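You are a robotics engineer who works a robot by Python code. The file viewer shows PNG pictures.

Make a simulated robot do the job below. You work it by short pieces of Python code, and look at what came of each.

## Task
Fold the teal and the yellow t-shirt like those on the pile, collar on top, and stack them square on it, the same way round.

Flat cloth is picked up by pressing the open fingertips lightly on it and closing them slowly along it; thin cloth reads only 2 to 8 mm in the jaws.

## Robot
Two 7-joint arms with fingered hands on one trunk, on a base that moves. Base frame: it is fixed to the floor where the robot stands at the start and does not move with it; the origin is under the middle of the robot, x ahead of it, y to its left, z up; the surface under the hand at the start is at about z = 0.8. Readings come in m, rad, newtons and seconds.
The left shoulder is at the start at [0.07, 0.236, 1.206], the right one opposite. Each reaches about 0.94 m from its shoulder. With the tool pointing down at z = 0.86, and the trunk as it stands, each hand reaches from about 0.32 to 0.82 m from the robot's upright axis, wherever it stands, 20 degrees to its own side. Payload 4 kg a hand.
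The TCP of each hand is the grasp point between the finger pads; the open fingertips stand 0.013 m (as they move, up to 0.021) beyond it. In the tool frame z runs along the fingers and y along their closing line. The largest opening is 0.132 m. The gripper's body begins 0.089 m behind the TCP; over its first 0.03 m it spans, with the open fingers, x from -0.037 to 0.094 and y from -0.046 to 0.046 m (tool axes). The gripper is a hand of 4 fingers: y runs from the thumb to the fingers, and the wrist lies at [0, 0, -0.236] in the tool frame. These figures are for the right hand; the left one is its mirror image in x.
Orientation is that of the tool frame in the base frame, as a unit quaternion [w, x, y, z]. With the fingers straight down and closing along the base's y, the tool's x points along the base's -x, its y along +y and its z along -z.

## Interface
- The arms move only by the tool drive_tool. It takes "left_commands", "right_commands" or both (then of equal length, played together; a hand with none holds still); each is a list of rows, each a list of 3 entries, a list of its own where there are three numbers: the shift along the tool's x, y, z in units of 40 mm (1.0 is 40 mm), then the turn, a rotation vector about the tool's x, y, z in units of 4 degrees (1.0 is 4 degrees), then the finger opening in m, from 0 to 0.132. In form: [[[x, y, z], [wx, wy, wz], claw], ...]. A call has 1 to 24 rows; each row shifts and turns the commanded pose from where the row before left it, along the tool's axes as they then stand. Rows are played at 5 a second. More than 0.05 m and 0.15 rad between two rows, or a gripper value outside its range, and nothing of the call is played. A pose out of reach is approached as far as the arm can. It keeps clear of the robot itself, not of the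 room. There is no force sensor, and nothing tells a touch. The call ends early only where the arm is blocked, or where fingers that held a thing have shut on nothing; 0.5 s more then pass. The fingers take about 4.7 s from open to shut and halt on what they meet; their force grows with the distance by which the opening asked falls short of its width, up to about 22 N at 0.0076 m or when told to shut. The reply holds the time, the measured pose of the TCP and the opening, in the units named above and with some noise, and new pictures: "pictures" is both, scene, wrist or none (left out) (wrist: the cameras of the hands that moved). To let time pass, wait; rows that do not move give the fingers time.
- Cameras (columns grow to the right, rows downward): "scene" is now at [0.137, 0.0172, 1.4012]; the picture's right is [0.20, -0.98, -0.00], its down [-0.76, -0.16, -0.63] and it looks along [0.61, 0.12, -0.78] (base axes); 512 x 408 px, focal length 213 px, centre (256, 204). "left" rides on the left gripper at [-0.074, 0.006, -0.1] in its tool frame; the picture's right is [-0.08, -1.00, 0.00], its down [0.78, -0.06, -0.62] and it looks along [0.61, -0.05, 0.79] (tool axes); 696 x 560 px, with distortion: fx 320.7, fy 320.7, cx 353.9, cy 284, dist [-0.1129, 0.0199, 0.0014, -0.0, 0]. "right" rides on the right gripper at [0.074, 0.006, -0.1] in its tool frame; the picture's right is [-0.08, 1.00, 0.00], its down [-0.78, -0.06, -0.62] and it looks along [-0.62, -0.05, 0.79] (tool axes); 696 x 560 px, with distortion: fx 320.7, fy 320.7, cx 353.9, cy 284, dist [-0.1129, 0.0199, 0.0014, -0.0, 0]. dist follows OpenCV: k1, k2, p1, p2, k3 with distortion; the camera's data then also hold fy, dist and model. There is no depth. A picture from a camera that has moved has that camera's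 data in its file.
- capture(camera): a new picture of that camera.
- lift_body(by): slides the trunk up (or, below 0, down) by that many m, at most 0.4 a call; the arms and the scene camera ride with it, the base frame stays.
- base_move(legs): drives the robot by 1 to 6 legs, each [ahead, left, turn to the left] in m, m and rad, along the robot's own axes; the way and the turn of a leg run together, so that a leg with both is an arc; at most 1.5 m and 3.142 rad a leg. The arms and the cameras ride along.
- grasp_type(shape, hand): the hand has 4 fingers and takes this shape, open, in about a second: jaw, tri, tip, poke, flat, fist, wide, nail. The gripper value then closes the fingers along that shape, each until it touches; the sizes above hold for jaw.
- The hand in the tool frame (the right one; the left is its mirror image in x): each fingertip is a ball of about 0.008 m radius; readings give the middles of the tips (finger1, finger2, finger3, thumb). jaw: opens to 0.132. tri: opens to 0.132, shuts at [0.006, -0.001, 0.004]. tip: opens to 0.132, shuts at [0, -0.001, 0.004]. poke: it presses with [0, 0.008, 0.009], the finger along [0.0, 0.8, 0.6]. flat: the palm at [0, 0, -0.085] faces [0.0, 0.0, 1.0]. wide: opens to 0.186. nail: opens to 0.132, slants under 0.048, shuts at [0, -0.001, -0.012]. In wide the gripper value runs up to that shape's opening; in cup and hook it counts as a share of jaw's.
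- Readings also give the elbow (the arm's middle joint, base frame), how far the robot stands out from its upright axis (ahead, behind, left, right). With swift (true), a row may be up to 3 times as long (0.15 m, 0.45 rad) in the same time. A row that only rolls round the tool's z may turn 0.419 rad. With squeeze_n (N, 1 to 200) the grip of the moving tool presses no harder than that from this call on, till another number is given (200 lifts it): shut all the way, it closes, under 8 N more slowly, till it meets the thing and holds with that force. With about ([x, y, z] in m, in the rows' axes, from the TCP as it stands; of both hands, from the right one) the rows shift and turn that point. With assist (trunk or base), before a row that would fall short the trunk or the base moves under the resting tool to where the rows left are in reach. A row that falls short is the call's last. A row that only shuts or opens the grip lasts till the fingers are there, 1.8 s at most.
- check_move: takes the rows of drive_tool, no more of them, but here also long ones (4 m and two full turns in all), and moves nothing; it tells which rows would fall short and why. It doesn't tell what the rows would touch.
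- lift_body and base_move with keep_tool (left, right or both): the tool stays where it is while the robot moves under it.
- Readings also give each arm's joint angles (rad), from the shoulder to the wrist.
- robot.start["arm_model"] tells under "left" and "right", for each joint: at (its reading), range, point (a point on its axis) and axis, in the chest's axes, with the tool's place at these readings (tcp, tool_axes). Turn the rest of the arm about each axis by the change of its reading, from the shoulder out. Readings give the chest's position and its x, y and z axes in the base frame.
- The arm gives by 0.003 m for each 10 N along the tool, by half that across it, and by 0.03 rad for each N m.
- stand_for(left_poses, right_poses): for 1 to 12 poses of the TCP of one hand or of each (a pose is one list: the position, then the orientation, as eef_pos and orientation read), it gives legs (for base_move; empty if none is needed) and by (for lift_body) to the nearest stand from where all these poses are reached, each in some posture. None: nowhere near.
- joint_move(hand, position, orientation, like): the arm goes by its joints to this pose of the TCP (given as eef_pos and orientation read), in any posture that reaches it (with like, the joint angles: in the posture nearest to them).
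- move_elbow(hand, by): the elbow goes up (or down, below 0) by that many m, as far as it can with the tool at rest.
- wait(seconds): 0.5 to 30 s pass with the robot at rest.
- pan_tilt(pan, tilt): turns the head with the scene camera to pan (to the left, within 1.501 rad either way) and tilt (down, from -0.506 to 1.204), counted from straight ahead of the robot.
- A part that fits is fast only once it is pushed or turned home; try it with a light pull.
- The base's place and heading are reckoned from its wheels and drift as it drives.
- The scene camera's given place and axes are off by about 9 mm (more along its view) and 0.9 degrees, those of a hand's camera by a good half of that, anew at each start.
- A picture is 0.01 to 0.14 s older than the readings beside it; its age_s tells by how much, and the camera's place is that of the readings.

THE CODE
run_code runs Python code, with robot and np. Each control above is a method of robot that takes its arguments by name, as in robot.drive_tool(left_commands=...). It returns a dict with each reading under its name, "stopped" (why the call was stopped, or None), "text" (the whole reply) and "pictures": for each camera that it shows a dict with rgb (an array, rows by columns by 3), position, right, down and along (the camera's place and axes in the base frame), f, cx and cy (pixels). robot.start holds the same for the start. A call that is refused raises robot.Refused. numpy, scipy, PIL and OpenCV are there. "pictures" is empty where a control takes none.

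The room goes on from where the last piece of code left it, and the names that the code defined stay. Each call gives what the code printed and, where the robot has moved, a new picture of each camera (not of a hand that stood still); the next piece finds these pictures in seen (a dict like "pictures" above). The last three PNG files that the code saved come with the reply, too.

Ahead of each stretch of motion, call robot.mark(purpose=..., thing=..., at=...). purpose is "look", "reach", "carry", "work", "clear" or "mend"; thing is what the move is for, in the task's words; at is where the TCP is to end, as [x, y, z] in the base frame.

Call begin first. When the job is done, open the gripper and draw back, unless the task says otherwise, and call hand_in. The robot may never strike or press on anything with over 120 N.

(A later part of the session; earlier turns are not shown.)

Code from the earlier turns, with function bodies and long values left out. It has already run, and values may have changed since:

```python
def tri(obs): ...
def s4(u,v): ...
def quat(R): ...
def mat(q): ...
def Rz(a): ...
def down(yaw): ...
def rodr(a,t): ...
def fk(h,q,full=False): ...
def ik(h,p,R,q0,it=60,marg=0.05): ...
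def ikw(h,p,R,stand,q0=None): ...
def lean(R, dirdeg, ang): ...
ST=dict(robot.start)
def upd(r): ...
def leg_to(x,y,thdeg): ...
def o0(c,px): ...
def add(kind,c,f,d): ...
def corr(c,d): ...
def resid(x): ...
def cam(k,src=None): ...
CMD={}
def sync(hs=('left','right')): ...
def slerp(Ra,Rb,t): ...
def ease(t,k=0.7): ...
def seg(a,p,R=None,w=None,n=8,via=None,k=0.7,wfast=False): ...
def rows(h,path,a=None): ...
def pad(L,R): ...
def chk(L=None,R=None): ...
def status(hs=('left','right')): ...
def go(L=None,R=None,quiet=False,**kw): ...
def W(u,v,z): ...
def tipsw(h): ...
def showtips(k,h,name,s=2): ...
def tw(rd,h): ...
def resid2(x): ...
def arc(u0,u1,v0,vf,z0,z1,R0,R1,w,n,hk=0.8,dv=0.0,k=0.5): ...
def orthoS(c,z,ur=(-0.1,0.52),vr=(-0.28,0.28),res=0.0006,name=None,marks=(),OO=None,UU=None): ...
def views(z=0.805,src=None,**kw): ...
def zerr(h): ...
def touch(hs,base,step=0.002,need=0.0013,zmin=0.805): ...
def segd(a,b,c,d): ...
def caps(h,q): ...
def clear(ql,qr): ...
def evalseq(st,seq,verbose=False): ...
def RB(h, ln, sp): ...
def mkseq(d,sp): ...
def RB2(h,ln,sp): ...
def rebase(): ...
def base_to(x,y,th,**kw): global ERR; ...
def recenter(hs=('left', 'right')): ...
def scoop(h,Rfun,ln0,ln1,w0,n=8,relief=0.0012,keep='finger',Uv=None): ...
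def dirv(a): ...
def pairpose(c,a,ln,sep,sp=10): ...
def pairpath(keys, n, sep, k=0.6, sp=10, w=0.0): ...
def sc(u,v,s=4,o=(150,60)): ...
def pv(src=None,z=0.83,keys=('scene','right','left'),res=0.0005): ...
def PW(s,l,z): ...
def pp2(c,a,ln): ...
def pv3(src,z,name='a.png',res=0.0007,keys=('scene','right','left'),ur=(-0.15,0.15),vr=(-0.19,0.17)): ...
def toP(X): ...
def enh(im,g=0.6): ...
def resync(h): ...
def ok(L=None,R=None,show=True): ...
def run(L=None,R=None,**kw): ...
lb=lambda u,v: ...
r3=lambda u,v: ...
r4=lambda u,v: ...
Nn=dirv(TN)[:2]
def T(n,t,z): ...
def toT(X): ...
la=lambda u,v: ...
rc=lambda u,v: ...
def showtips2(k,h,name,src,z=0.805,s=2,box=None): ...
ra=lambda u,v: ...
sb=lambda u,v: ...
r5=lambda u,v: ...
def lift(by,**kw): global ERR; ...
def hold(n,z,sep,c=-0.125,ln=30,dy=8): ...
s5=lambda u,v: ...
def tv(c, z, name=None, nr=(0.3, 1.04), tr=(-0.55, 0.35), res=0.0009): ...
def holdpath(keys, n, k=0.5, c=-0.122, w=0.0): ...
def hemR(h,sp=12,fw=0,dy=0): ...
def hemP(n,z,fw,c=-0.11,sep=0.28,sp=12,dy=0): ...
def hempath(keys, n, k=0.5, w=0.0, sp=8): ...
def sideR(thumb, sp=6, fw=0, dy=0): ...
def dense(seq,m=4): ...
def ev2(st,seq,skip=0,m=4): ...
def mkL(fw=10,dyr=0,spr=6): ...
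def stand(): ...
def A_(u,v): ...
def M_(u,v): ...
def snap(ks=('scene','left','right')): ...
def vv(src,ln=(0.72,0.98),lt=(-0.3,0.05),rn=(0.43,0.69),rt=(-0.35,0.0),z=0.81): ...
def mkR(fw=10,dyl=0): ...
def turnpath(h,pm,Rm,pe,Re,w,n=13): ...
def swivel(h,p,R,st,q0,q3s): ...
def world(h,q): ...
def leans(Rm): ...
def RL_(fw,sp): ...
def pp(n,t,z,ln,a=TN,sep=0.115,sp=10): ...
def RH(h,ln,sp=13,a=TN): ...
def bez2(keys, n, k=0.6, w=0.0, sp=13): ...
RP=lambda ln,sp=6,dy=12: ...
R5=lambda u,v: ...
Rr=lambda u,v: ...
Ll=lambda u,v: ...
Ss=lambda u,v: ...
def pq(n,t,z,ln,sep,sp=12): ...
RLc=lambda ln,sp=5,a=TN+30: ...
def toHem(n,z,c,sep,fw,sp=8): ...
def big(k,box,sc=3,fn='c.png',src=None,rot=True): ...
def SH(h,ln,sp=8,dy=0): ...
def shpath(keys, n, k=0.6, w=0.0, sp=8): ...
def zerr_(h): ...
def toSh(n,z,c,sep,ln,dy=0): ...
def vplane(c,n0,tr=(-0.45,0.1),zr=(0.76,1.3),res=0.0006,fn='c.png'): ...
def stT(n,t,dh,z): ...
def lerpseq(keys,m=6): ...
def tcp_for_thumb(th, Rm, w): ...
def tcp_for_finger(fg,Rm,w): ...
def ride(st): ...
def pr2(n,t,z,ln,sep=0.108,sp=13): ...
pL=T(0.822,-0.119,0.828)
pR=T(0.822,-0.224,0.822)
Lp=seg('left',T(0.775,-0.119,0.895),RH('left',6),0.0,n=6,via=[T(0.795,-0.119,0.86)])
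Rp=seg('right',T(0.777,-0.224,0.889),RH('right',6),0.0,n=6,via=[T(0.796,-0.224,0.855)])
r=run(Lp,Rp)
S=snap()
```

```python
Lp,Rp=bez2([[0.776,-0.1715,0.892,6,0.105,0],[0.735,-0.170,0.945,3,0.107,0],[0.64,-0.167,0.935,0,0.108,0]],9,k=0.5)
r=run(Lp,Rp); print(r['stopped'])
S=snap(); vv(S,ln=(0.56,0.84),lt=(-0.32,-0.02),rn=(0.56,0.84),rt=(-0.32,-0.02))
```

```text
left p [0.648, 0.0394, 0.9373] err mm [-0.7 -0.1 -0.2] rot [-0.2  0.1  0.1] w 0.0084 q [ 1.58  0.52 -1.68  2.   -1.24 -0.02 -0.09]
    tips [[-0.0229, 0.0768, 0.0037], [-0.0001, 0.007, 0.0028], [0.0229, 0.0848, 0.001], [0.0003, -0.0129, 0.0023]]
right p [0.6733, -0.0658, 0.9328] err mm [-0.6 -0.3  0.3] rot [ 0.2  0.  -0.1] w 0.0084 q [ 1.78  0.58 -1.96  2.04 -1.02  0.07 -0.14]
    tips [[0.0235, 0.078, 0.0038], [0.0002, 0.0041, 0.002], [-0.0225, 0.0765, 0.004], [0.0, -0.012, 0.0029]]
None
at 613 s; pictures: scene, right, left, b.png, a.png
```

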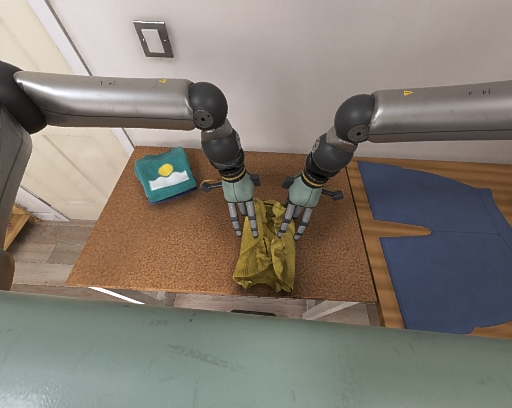

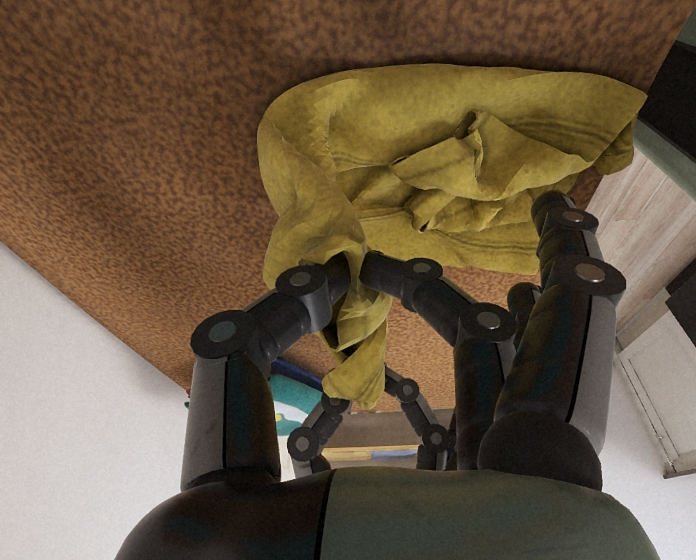

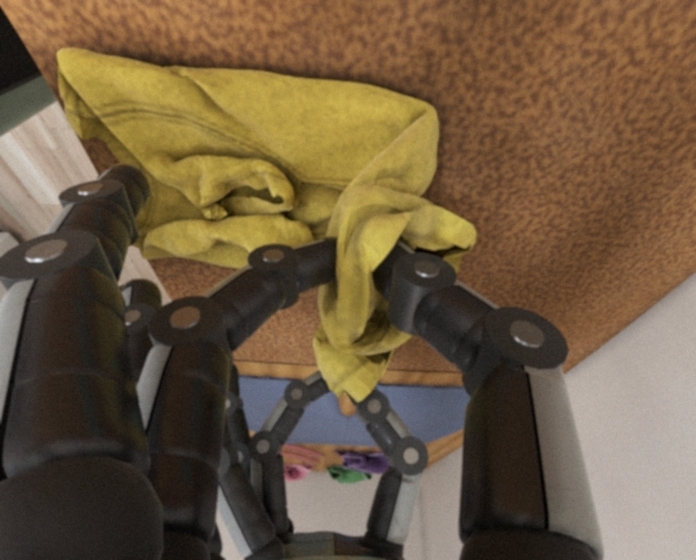

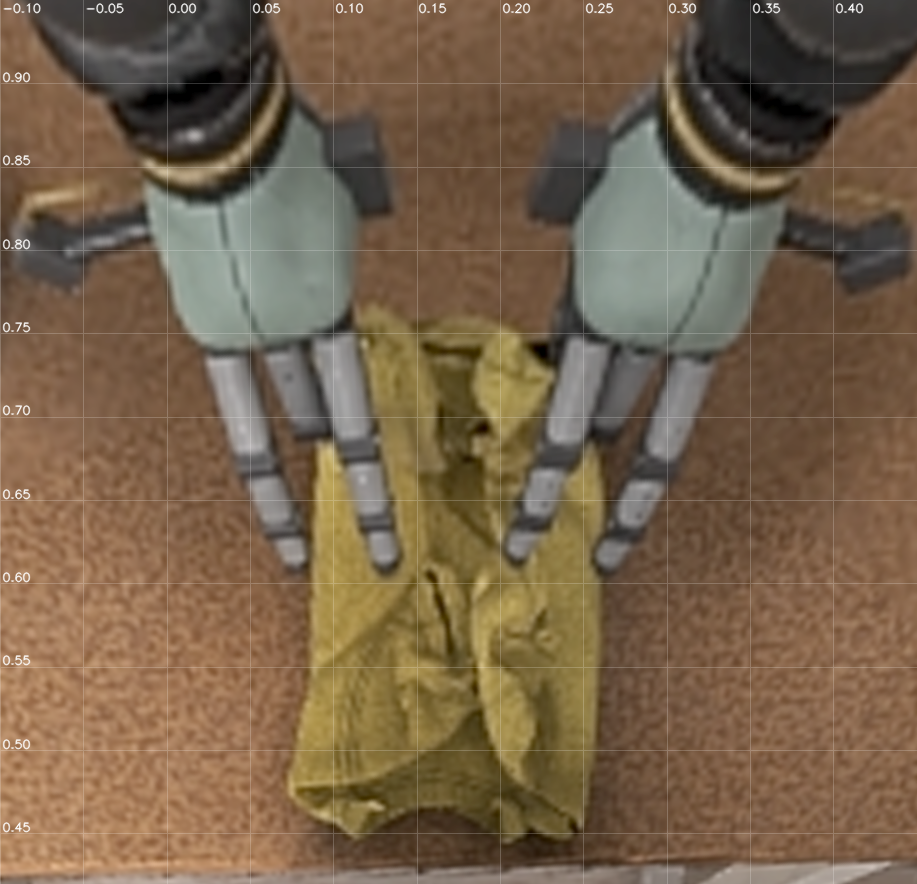

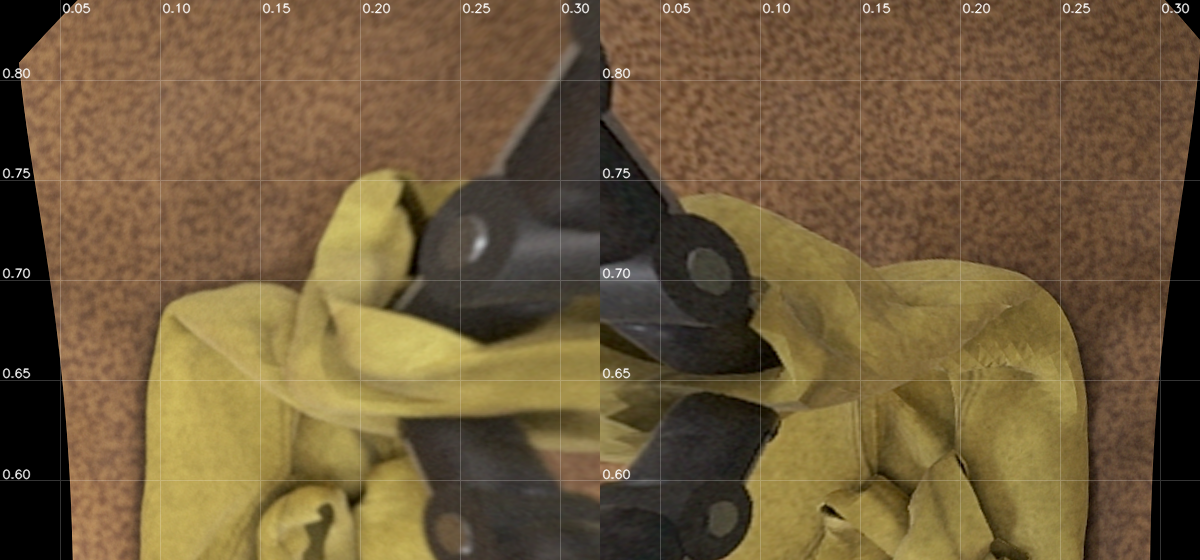

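```python
Lp,Rp=bez2([[0.64,-0.167,0.935,0,0.108,0],[0.575,-0.165,0.92,0,0.109,0.002],[0.543,-0.163,0.868,0,0.11,0.003]],7,k=0.5)
r=run(Lp,Rp); print(r['stopped'])
S=snap(); vv(S,ln=(0.44,0.72),lt=(-0.32,-0.02),rn=(0.44,0.72),rt=(-0.32,-0.02),z=0.82)
```

```text
left p [0.5569, 0.0225, 0.8703] err mm [ 0.8  0.1 -0.2] rot [-0.2 -0.   0.2] w 0.0084 q [ 1.41  0.54 -1.77  2.21 -1.18 -0.3   0.04]
    tips [[-0.0229, 0.0768, 0.0037], [-0.0001, 0.007, 0.0028], [0.0229, 0.0848, 0.001], [0.0003, -0.0129, 0.0023]]
right p [0.5761, -0.0854, 0.8659] err mm [0.1 0.5 0.4] rot [ 0.3  0.1 -0.1] w 0.0084 q [ 1.62  0.58 -2.05  2.26 -0.95 -0.25 -0.03]
    tips [[0.0235, 0.078, 0.0038], [0.0002, 0.0041, 0.002], [-0.0225, 0.0765, 0.004], [0.0, -0.012, 0.0029]]
None
at 616 s; pictures: scene, right, left, b.png, a.png
```

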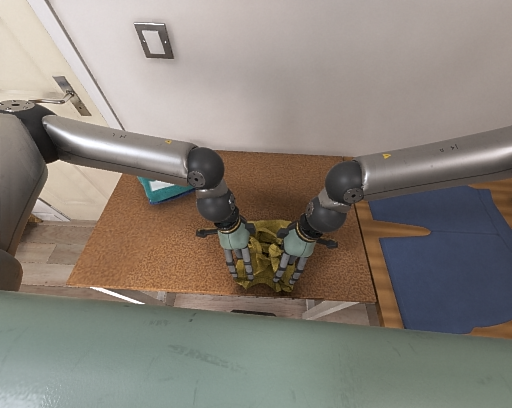

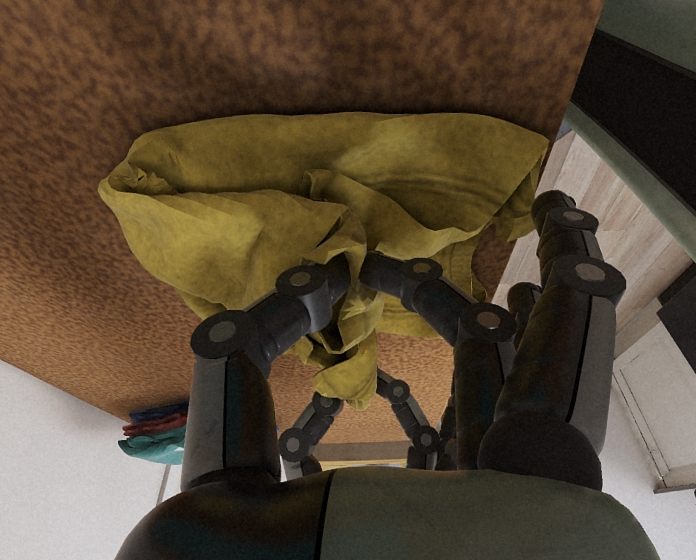

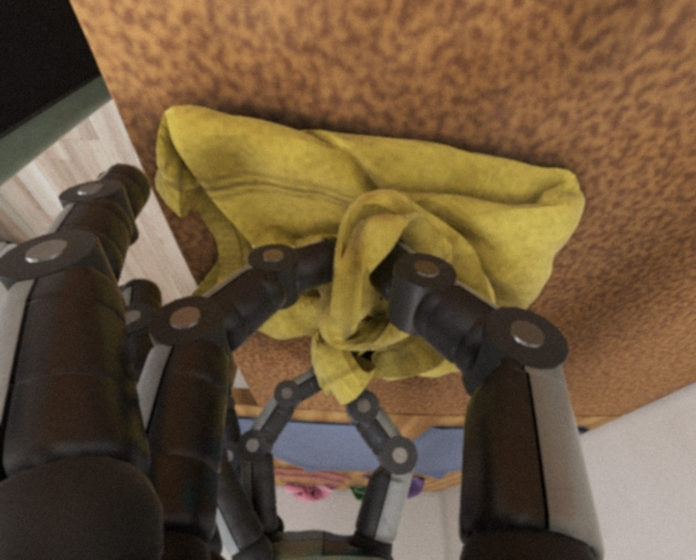

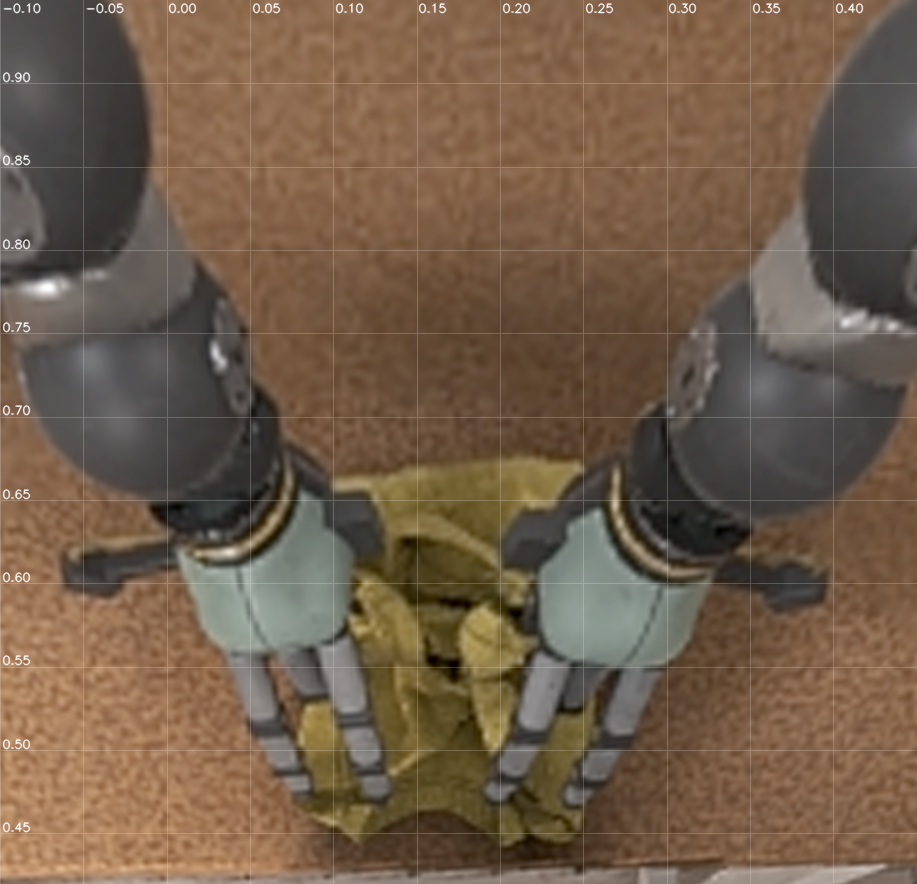

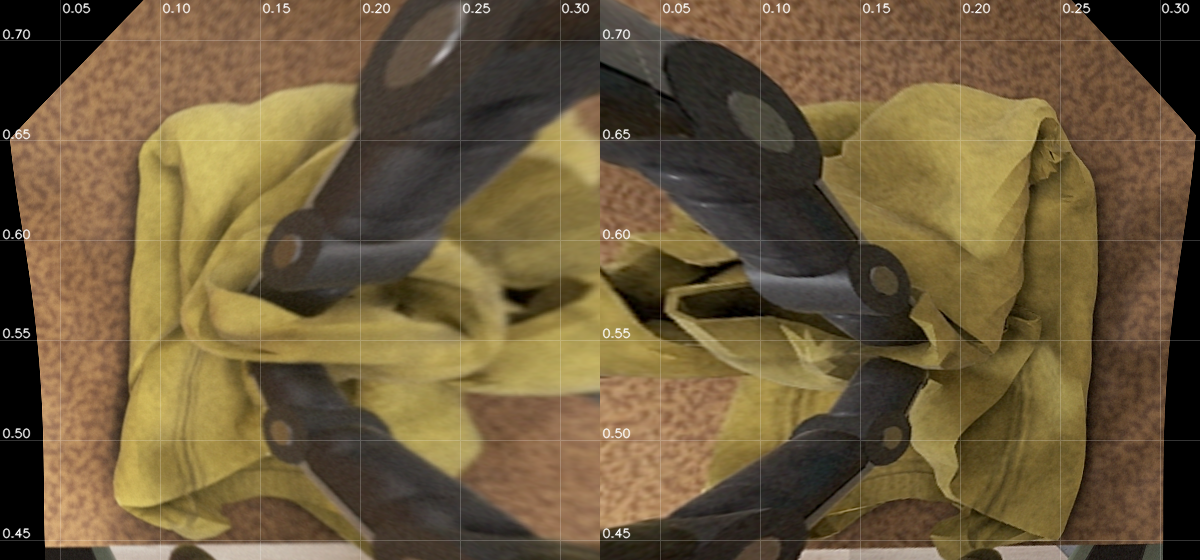

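```python
Lp=seg('left',T(0.534,-0.106,0.862),RH('left',-3),0.0,n=5); Rp=seg('right',T(0.503,-0.220,0.856),RH('right',-3),0.0,n=5)
print(evalseq(stand(),[(l[:2],r[:2]) for l,r in zip(Lp,Rp)]))
r=run(Lp,Rp); print(r['stopped'])
S=snap(); vv(S,ln=(0.44,0.72),lt=(-0.32,-0.02),rn=(0.44,0.72),rt=(-0.32,-0.02),z=0.82)
```

```text
[(0, 0, 66), (0, 0, 67), (0, 0, 69), (0, 0, 71), (0, 0, 72)]
left p [0.544, 0.0214, 0.8626] err mm [ 0.  -0.2  0.6] rot [0.  0.3 0.1] w 0.0084 q [ 1.41  0.52 -1.81  2.26 -1.18 -0.39  0.09]
    tips [[-0.0229, 0.0768, 0.0037], [-0.0001, 0.007, 0.0028], [0.0229, 0.0848, 0.001], [0.0003, -0.0129, 0.0023]]
right p [0.5403, -0.0968, 0.8564] err mm [-0.2 -0.3  0.4] rot [ 0.2  0.2 -0.2] w 0.0084 q [ 1.6   0.56 -2.1   2.37 -0.94 -0.42  0.06]
    tips [[0.0235, 0.078, 0.0038], [0.0002, 0.0041, 0.002], [-0.0225, 0.0765, 0.004], [0.0, -0.012, 0.0029]]
None
at 618 s; pictures: scene, right, left, b.png, a.png
```

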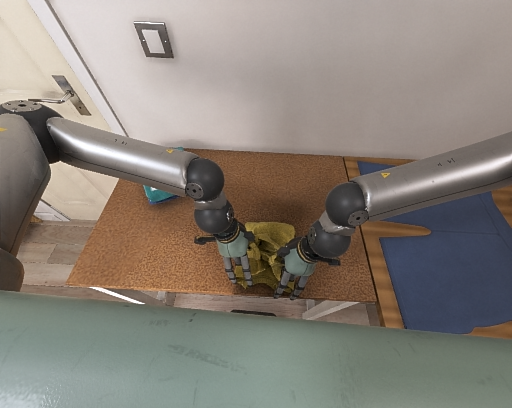

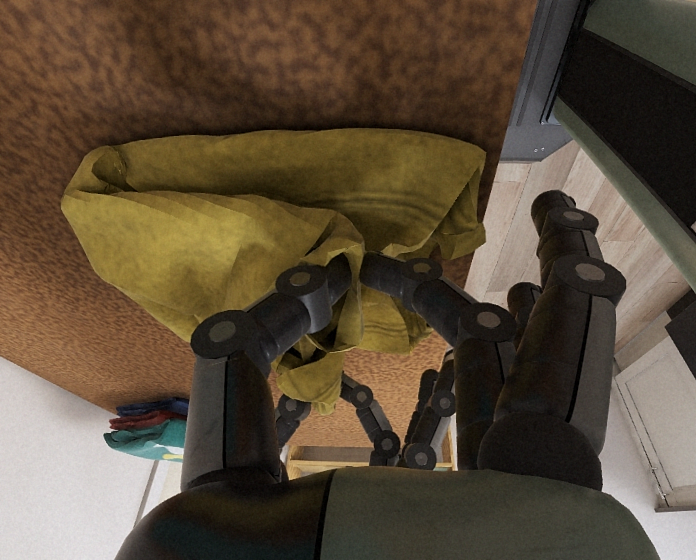

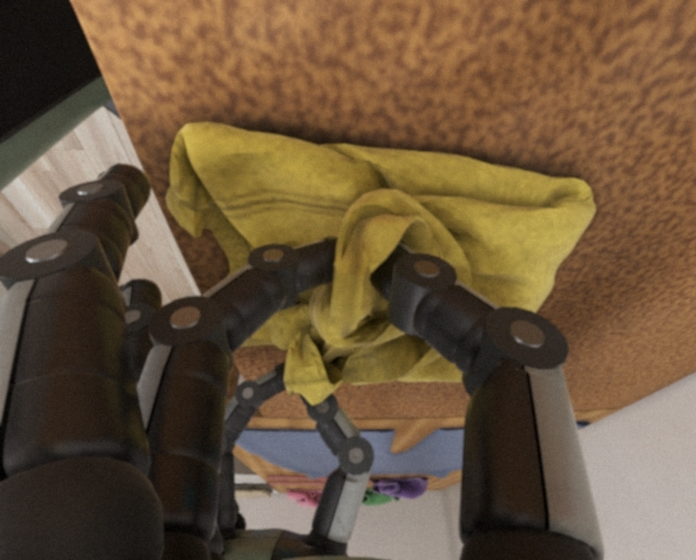

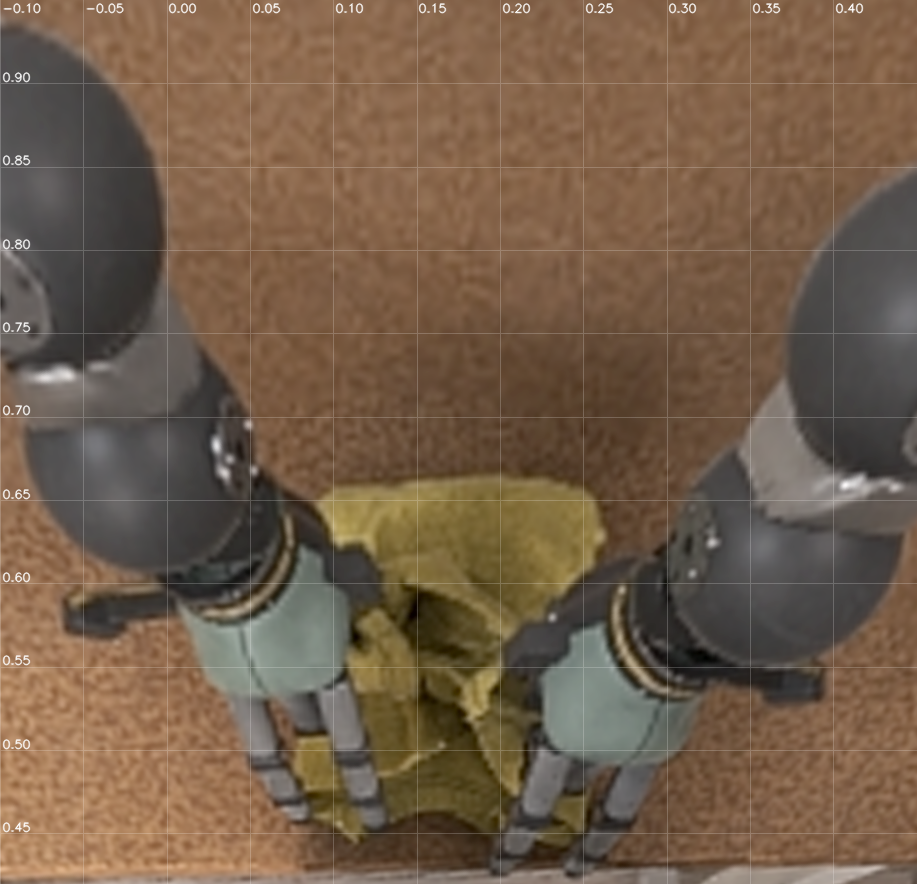

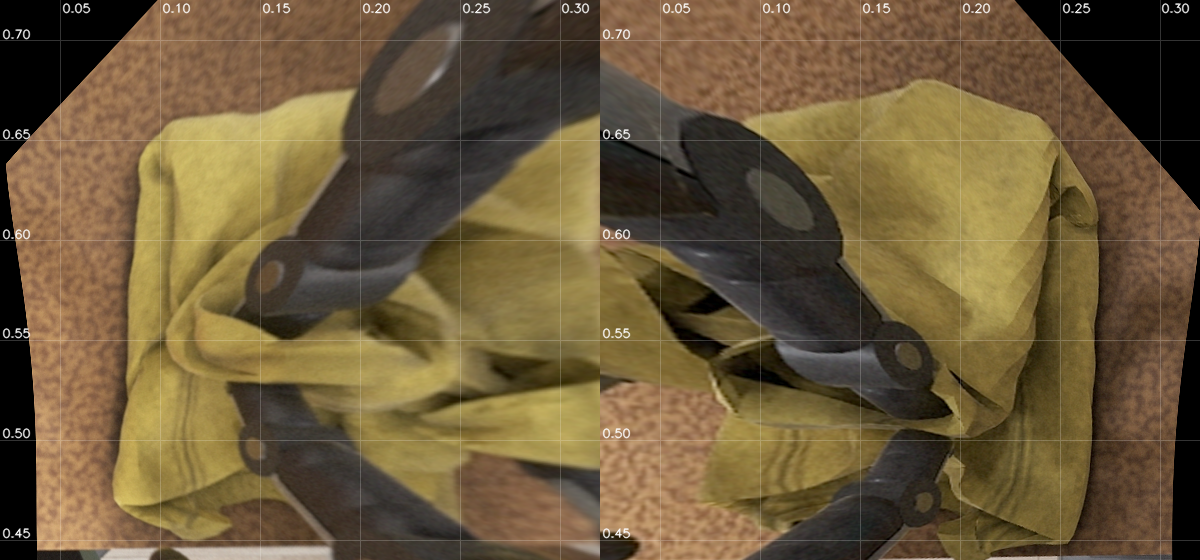

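```python
pl=CMD['left'][0]; pr=CMD['right'][0]
L1=seg('left',pl+T(-0.018,0,0.003),RH('left',0),0.036,n=5,k=0.0); R1=seg('right',pr+T(-0.014,0,0.003),RH('right',3),0.036,n=5,k=0.0)
L2=seg(L1[-1],pl+T(-0.02,0.012,0.085),RH('left',10),0.036,n=7,via=[pl+T(-0.055,0,0.02)]); R2=seg(R1[-1],pr+T(0.008,-0.012,0.085),RH('right',10),0.036,n=7,via=[pr+T(-0.035,0,0.025)])
print(evalseq(stand(),[(l[:2],r[:2]) for l,r in zip(L1+L2,R1+R2)]))
robot.mark(purpose='clear',thing='yellow t-shirt hem',at=L2[-1][0].tolist())
r=run(L1+L2,R1+R2); print(r['stopped'])
S=snap(); vv(S,ln=(0.44,0.72),lt=(-0.32,-0.02),rn=(0.44,0.72),rt=(-0.32,-0.02),z=0.83)
```

```text
[(0, 0, 72), (0, 0, 71), (0, 0, 71), (0, 0, 71), (0, 0, 71), (0, 0, 71), (0, 0, 71), (0, 0, 73), (0, 0, 78), (0, 0, 84), (0, 0, 89), (0, 0, 93)]
left p [0.5222, 0.0281, 0.9472] err mm [ 0.5 -0.5  0.2] rot [ 0.2 -0.2 -0.3] w 0.0369 q [ 1.58  0.6  -1.69  2.31 -1.23  0.06  0.18]
    tips [[-0.0228, 0.1018, -0.0122], [0.0005, 0.0263, 0.0041], [0.0232, 0.1033, -0.0122], [0.0006, -0.0284, 0.0037]]
right p [0.5508, -0.1063, 0.9412] err mm [-0.2 -0.   0.2] rot [-0.1  0.   0.2] w 0.0357 q [ 1.79  0.65 -1.97  2.34 -1.03  0.1   0.08]
    tips [[0.0232, 0.1031, -0.0123], [-0.0005, 0.0262, 0.0044], [-0.0232, 0.1019, -0.0126], [-0.0008, -0.027, 0.0031]]
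None
at 621 s; pictures: scene, right, left, b.png, a.png
```

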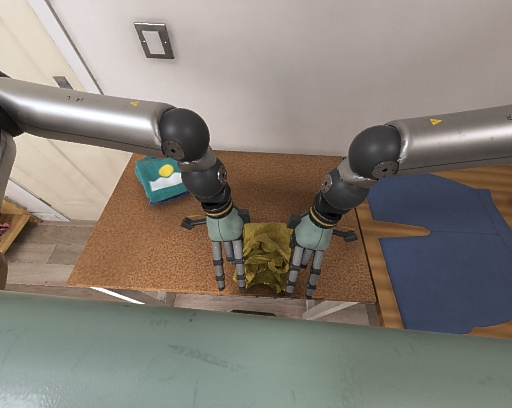

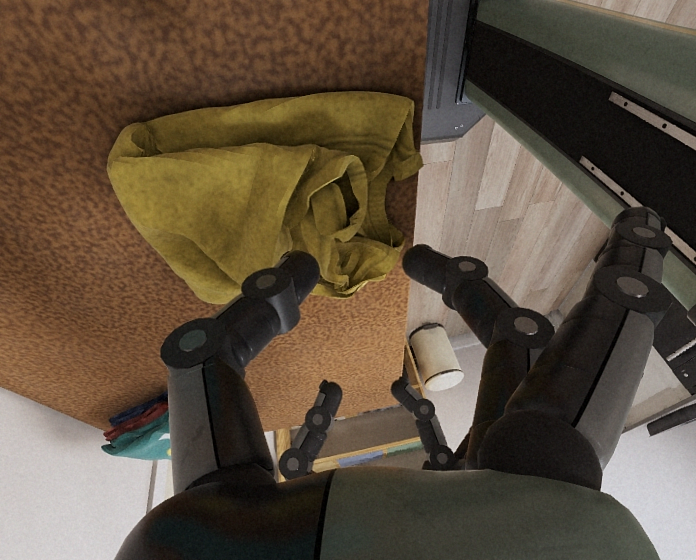

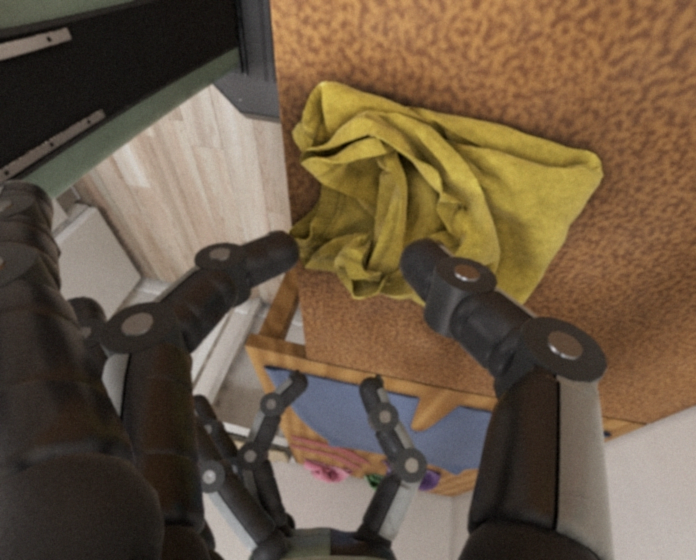

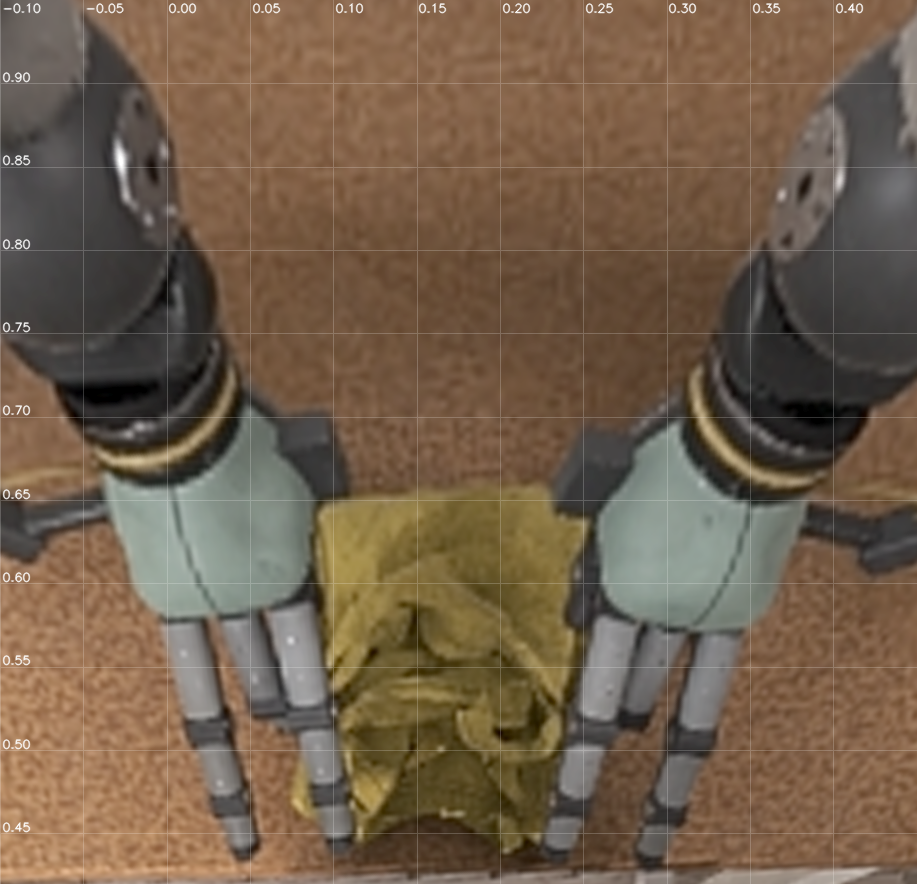

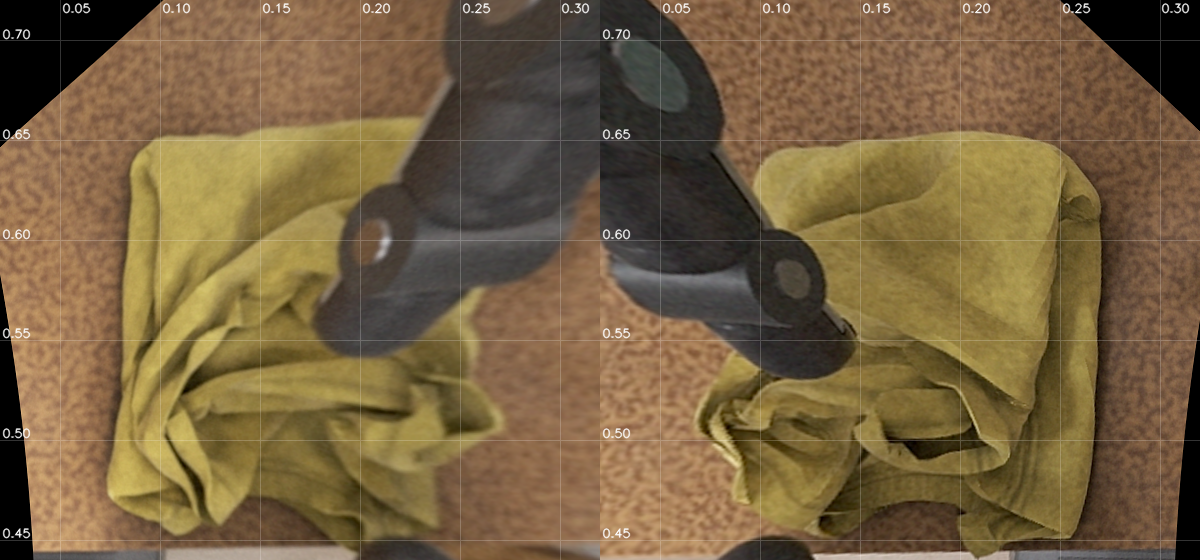

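```python
recenter()
pL=T(0.638,-0.122,0.836); pR=T(0.637,-0.228,0.830)
robot.mark(purpose='reach',thing='folded yellow t-shirt',at=pL.tolist())
Lp=seg('left',pL,RH('left',14),0.05,n=11,via=[T(0.64,-0.115,0.95)]); Rp=seg('right',pR,RH('right',14),0.05,n=11,via=[T(0.642,-0.232,0.945)])
print(evalseq(stand(),[(l[:2],r[:2]) for l,r in zip(Lp,Rp)]))
run(Lp,Rp)
print(np.round([toT(x) for x in tw(ST,'left')],3),np.round([toT(x) for x in tw(ST,'right')],3))
S=snap(); vv(S,ln=(0.44,0.72),lt=(-0.32,-0.02),rn=(0.44,0.72),rt=(-0.32,-0.02),z=0.82)
```

```text
[(0, 0, 91), (0, 0, 88), (0, 0, 84), (0, 0, 80), (0, 0, 76), (0, 0, 73), (0, 0, 69), (0, 0, 66), (0, 0, 64), (0, 0, 62), (0, 0, 61)]
left p [0.6485, 0.0306, 0.8352] err mm [-0.4  0.3 -0.8] rot [ 0.   0.3 -0.4] w 0.049 q [ 1.44  0.39 -1.83  1.63 -1.13  0.16 -0.3 ]
    tips [[-0.0228, 0.1018, -0.0122], [0.0004, 0.0328, 0.0055], [0.0232, 0.1033, -0.0122], [-0.0002, -0.0332, 0.0039]]
right p [0.6732, -0.0727, 0.829] err mm [ 0.6  0.3 -1. ] rot [-0.1 -0.1 -0. ] w 0.0498 q [ 1.59  0.45 -2.08  1.7  -0.94  0.26 -0.32]
    tips [[0.0232, 0.1031, -0.0123], [-0.0004, 0.0337, 0.0048], [-0.0232, 0.1019, -0.0126], [0.0007, -0.0342, 0.0029]]
[[ 0.541 -0.096  0.867]
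 [ 0.605 -0.123  0.838]
 [ 0.542 -0.141  0.877]
 [ 0.669 -0.123  0.823]] [[ 0.539 -0.253  0.861]
 [ 0.604 -0.226  0.833]
 [ 0.543 -0.208  0.871]
 [ 0.67  -0.228  0.818]]
at 624 s; pictures: scene, right, left, b.png, a.png
```

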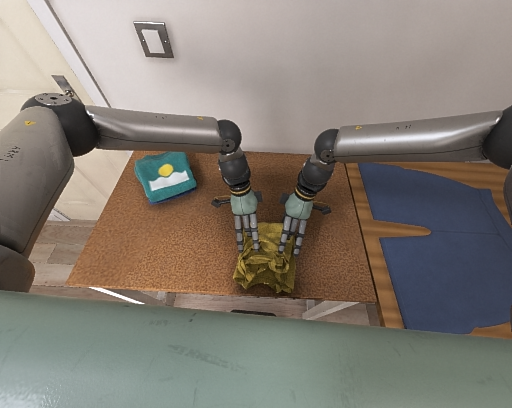

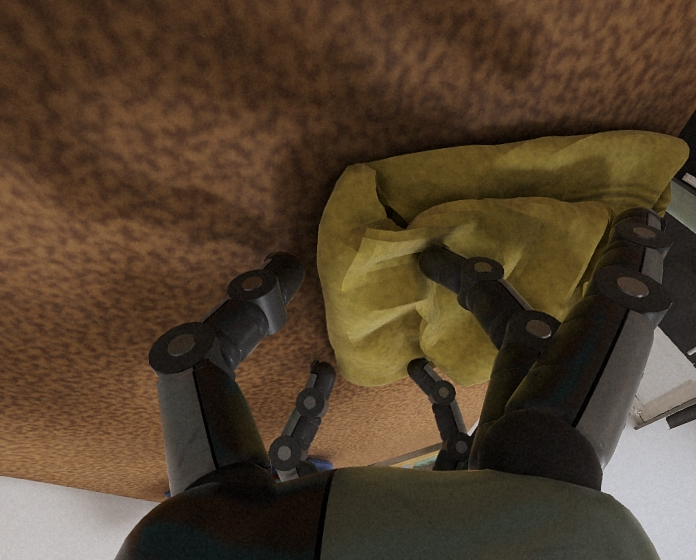

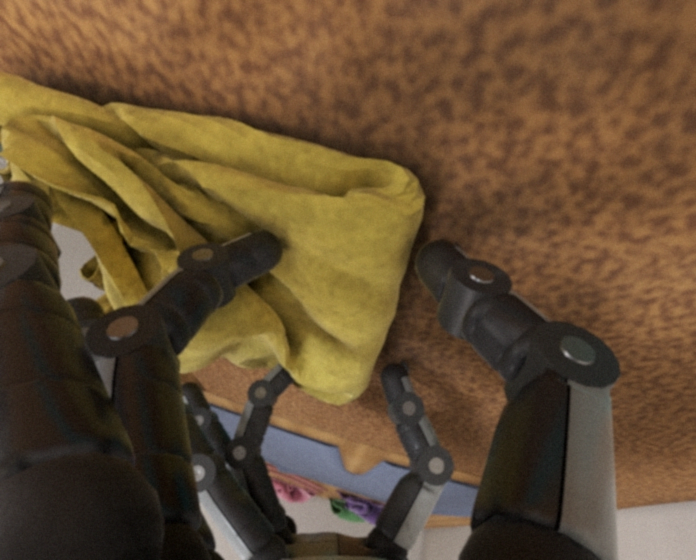

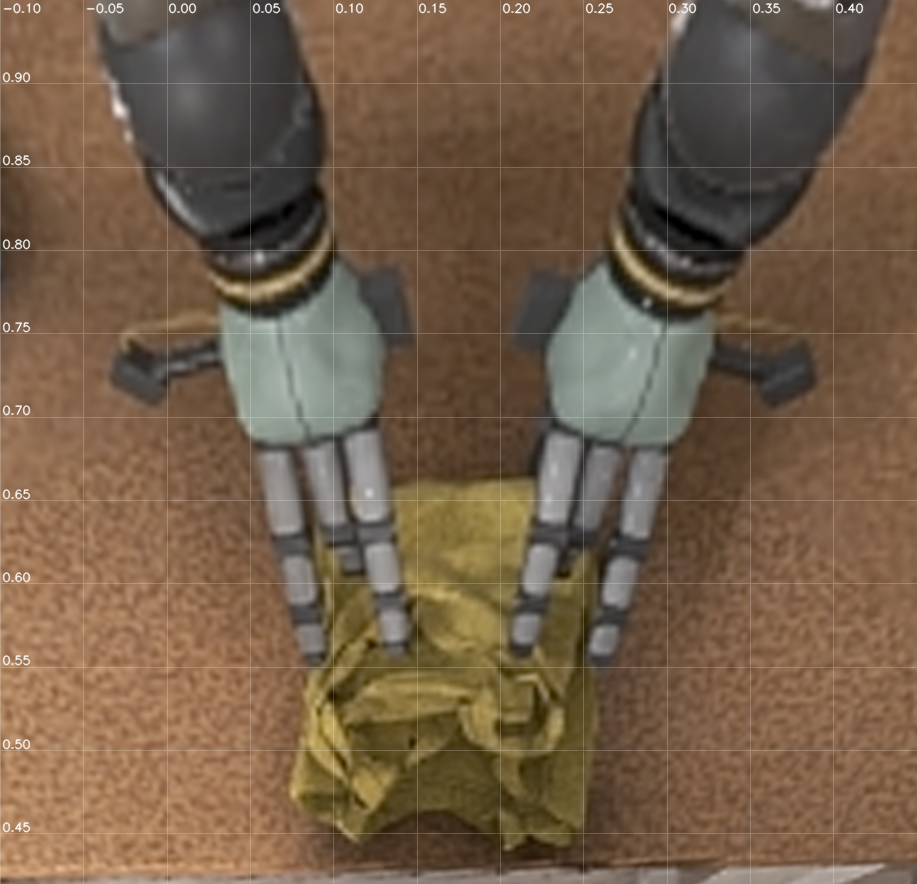

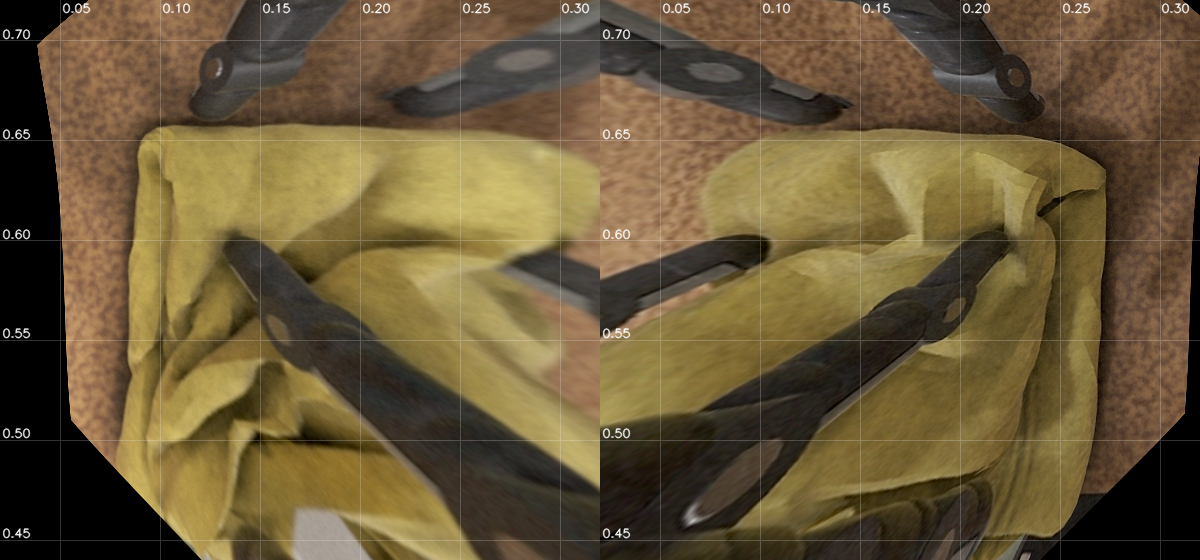

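```python
Lp=seg('left',CMD['left'][0]-[0,0,0.006],n=2); Rp=seg('right',CMD['right'][0]-[0,0,0.006],n=2); go(Lp,Rp,quiet=True)
print(zerr_('left'),zerr_('right'))
touch(('left','right'),{'left':0,'right':0},step=0.002,need=0.002)
print(np.round([toT(x) for x in tw(ST,'left')],3),np.round([toT(x) for x in tw(ST,'right')],3))
```

```text
-0.6 -0.1
{'left': (np.float64(0.828), np.float64(-0.5)), 'right': (np.float64(0.822), np.float64(0.6))}
{'left': (np.float64(0.826), np.float64(0.8)), 'right': (np.float64(0.82), np.float64(2.1))}
{'left': (np.float64(0.824), np.float64(2.1))}
[[ 0.54  -0.097  0.857]
 [ 0.605 -0.124  0.829]
 [ 0.541 -0.142  0.867]
 [ 0.67  -0.123  0.816]] [[ 0.539 -0.253  0.853]
 [ 0.604 -0.227  0.826]
 [ 0.543 -0.208  0.863]
 [ 0.671 -0.227  0.811]]
at 627 s; pictures: scene, right, left
```

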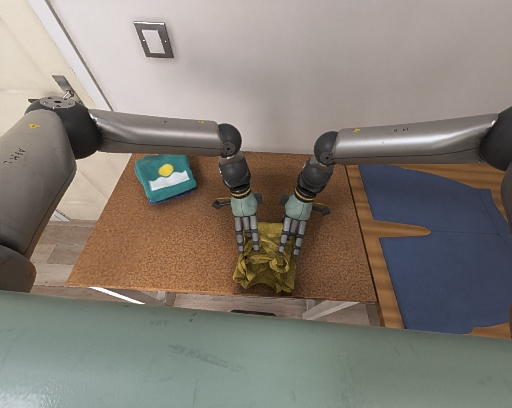

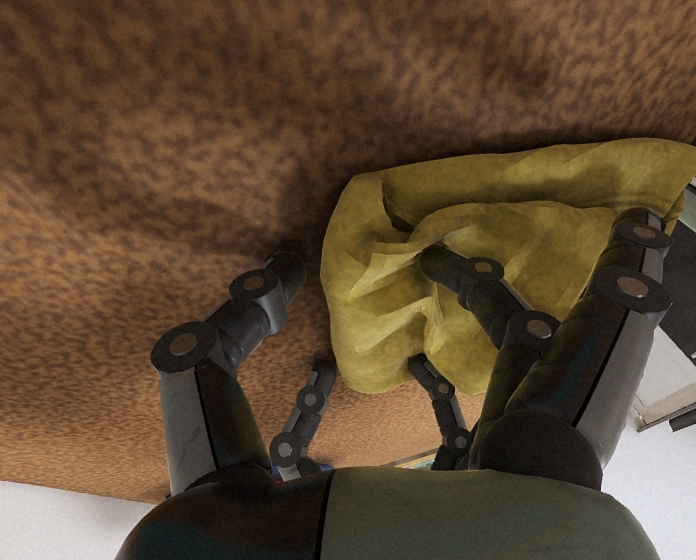

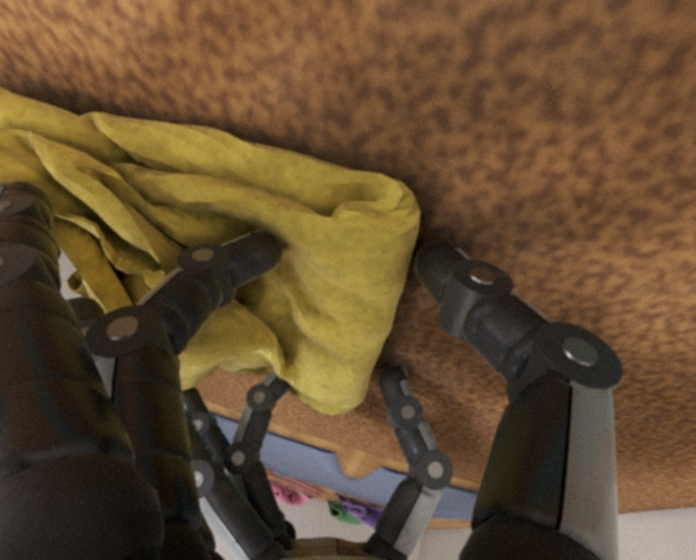

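```python
go(None,seg('right',CMD['right'][0]-[0,0,0.001],n=1),quiet=True)
Lp=scoop('left',lambda l:RH('left',l),14,24,0.05,n=10,relief=0.0005,Uv=-np.r_[Nn,0]); Lp+=[Lp[-1]]*3
Rp=scoop('right',lambda l:RH('right',l),14,24,0.05,n=10,relief=0.0005,Uv=-np.r_[Nn,0]); Rp+=[Rp[-1]]*3
r=run(Lp,Rp); print(r['stopped'],toT(CMD['left'][0]),toT(CMD['right'][0]))
```

```text
left p [0.6321, 0.0264, 0.822] err mm [1.9 0.6 2.3] rot [ 0.2 -0.5  0.2] w 0.0144 q [ 1.4   0.35 -1.84  1.5  -1.17  0.31 -0.34]
    tips [[-0.023, 0.0892, -0.0013], [-0.0001, 0.0091, 0.0023], [0.0231, 0.0781, 0.0029], [-0.0004, -0.0138, 0.0017]]
right p [0.6565, -0.0762, 0.8168] err mm [2.5 1.3 2.1] rot [-0.  -0.1 -0.1] w 0.011 q [ 1.54  0.39 -2.09  1.56 -0.99  0.44 -0.37]
    tips [[0.0229, 0.0778, 0.0032], [0.0001, 0.0077, 0.0031], [-0.0223, 0.0776, 0.0037], [-0.0001, -0.0118, 0.0018]]
None [ 0.619 -0.122  0.82 ] [ 0.618 -0.228  0.815]
at 630 s; pictures: scene, right, left
```

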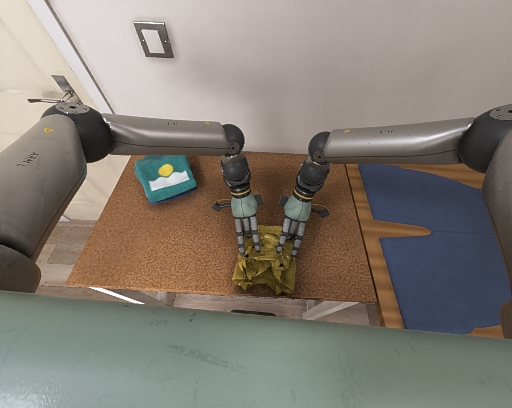

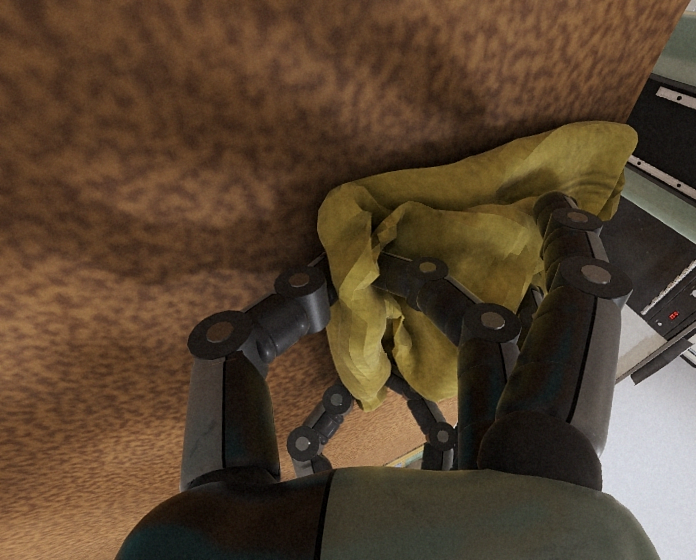

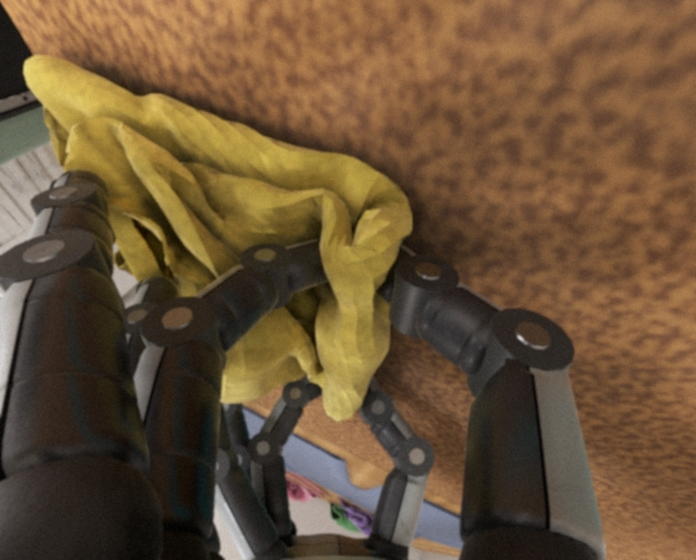

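```python
robot.mark(purpose='carry',thing='folded yellow t-shirt',at=T(0.66,-0.122,1.075).tolist())
Lp,Rp=bez2([[0.6185,-0.175,0.8175,24,0.106,0],[0.60,-0.175,0.92,16,0.107,0],[0.61,-0.175,1.02,0,0.108,0],[0.66,-0.175,1.075,-10,0.108,0]],14,k=0.6)
r=run(Lp,Rp); print(r['stopped'])
S=snap(); vplane(cam('scene',S),0.65,tr=(-0.35,0.0),zr=(0.80,1.12),res=0.0004)
```

```text
left p [0.6695, 0.0359, 1.0772] err mm [-0.5 -0.5 -0.3] rot [-0.1 -0.  -0.2] w 0.011 q [ 1.97  0.51 -1.69  2.11 -1.24  0.14  0.07]
    tips [[-0.0233, 0.0775, 0.0041], [-0.0006, 0.0089, 0.0027], [0.0227, 0.0779, 0.0039], [0.0005, -0.0144, 0.0031]]
right p [0.6957, -0.0688, 1.073] err mm [ 0.5 -0.2  0.5] rot [0.1 0.2 0.2] w 0.0084 q [ 2.06  0.65 -1.83  2.16 -1.14  0.19 -0.06]
    tips [[0.0229, 0.0778, 0.0038], [0.0001, 0.0077, 0.0031], [-0.0223, 0.0776, 0.0037], [0.0, -0.0118, 0.0032]]
None
at 634 s; pictures: scene, right, left, c.png
```

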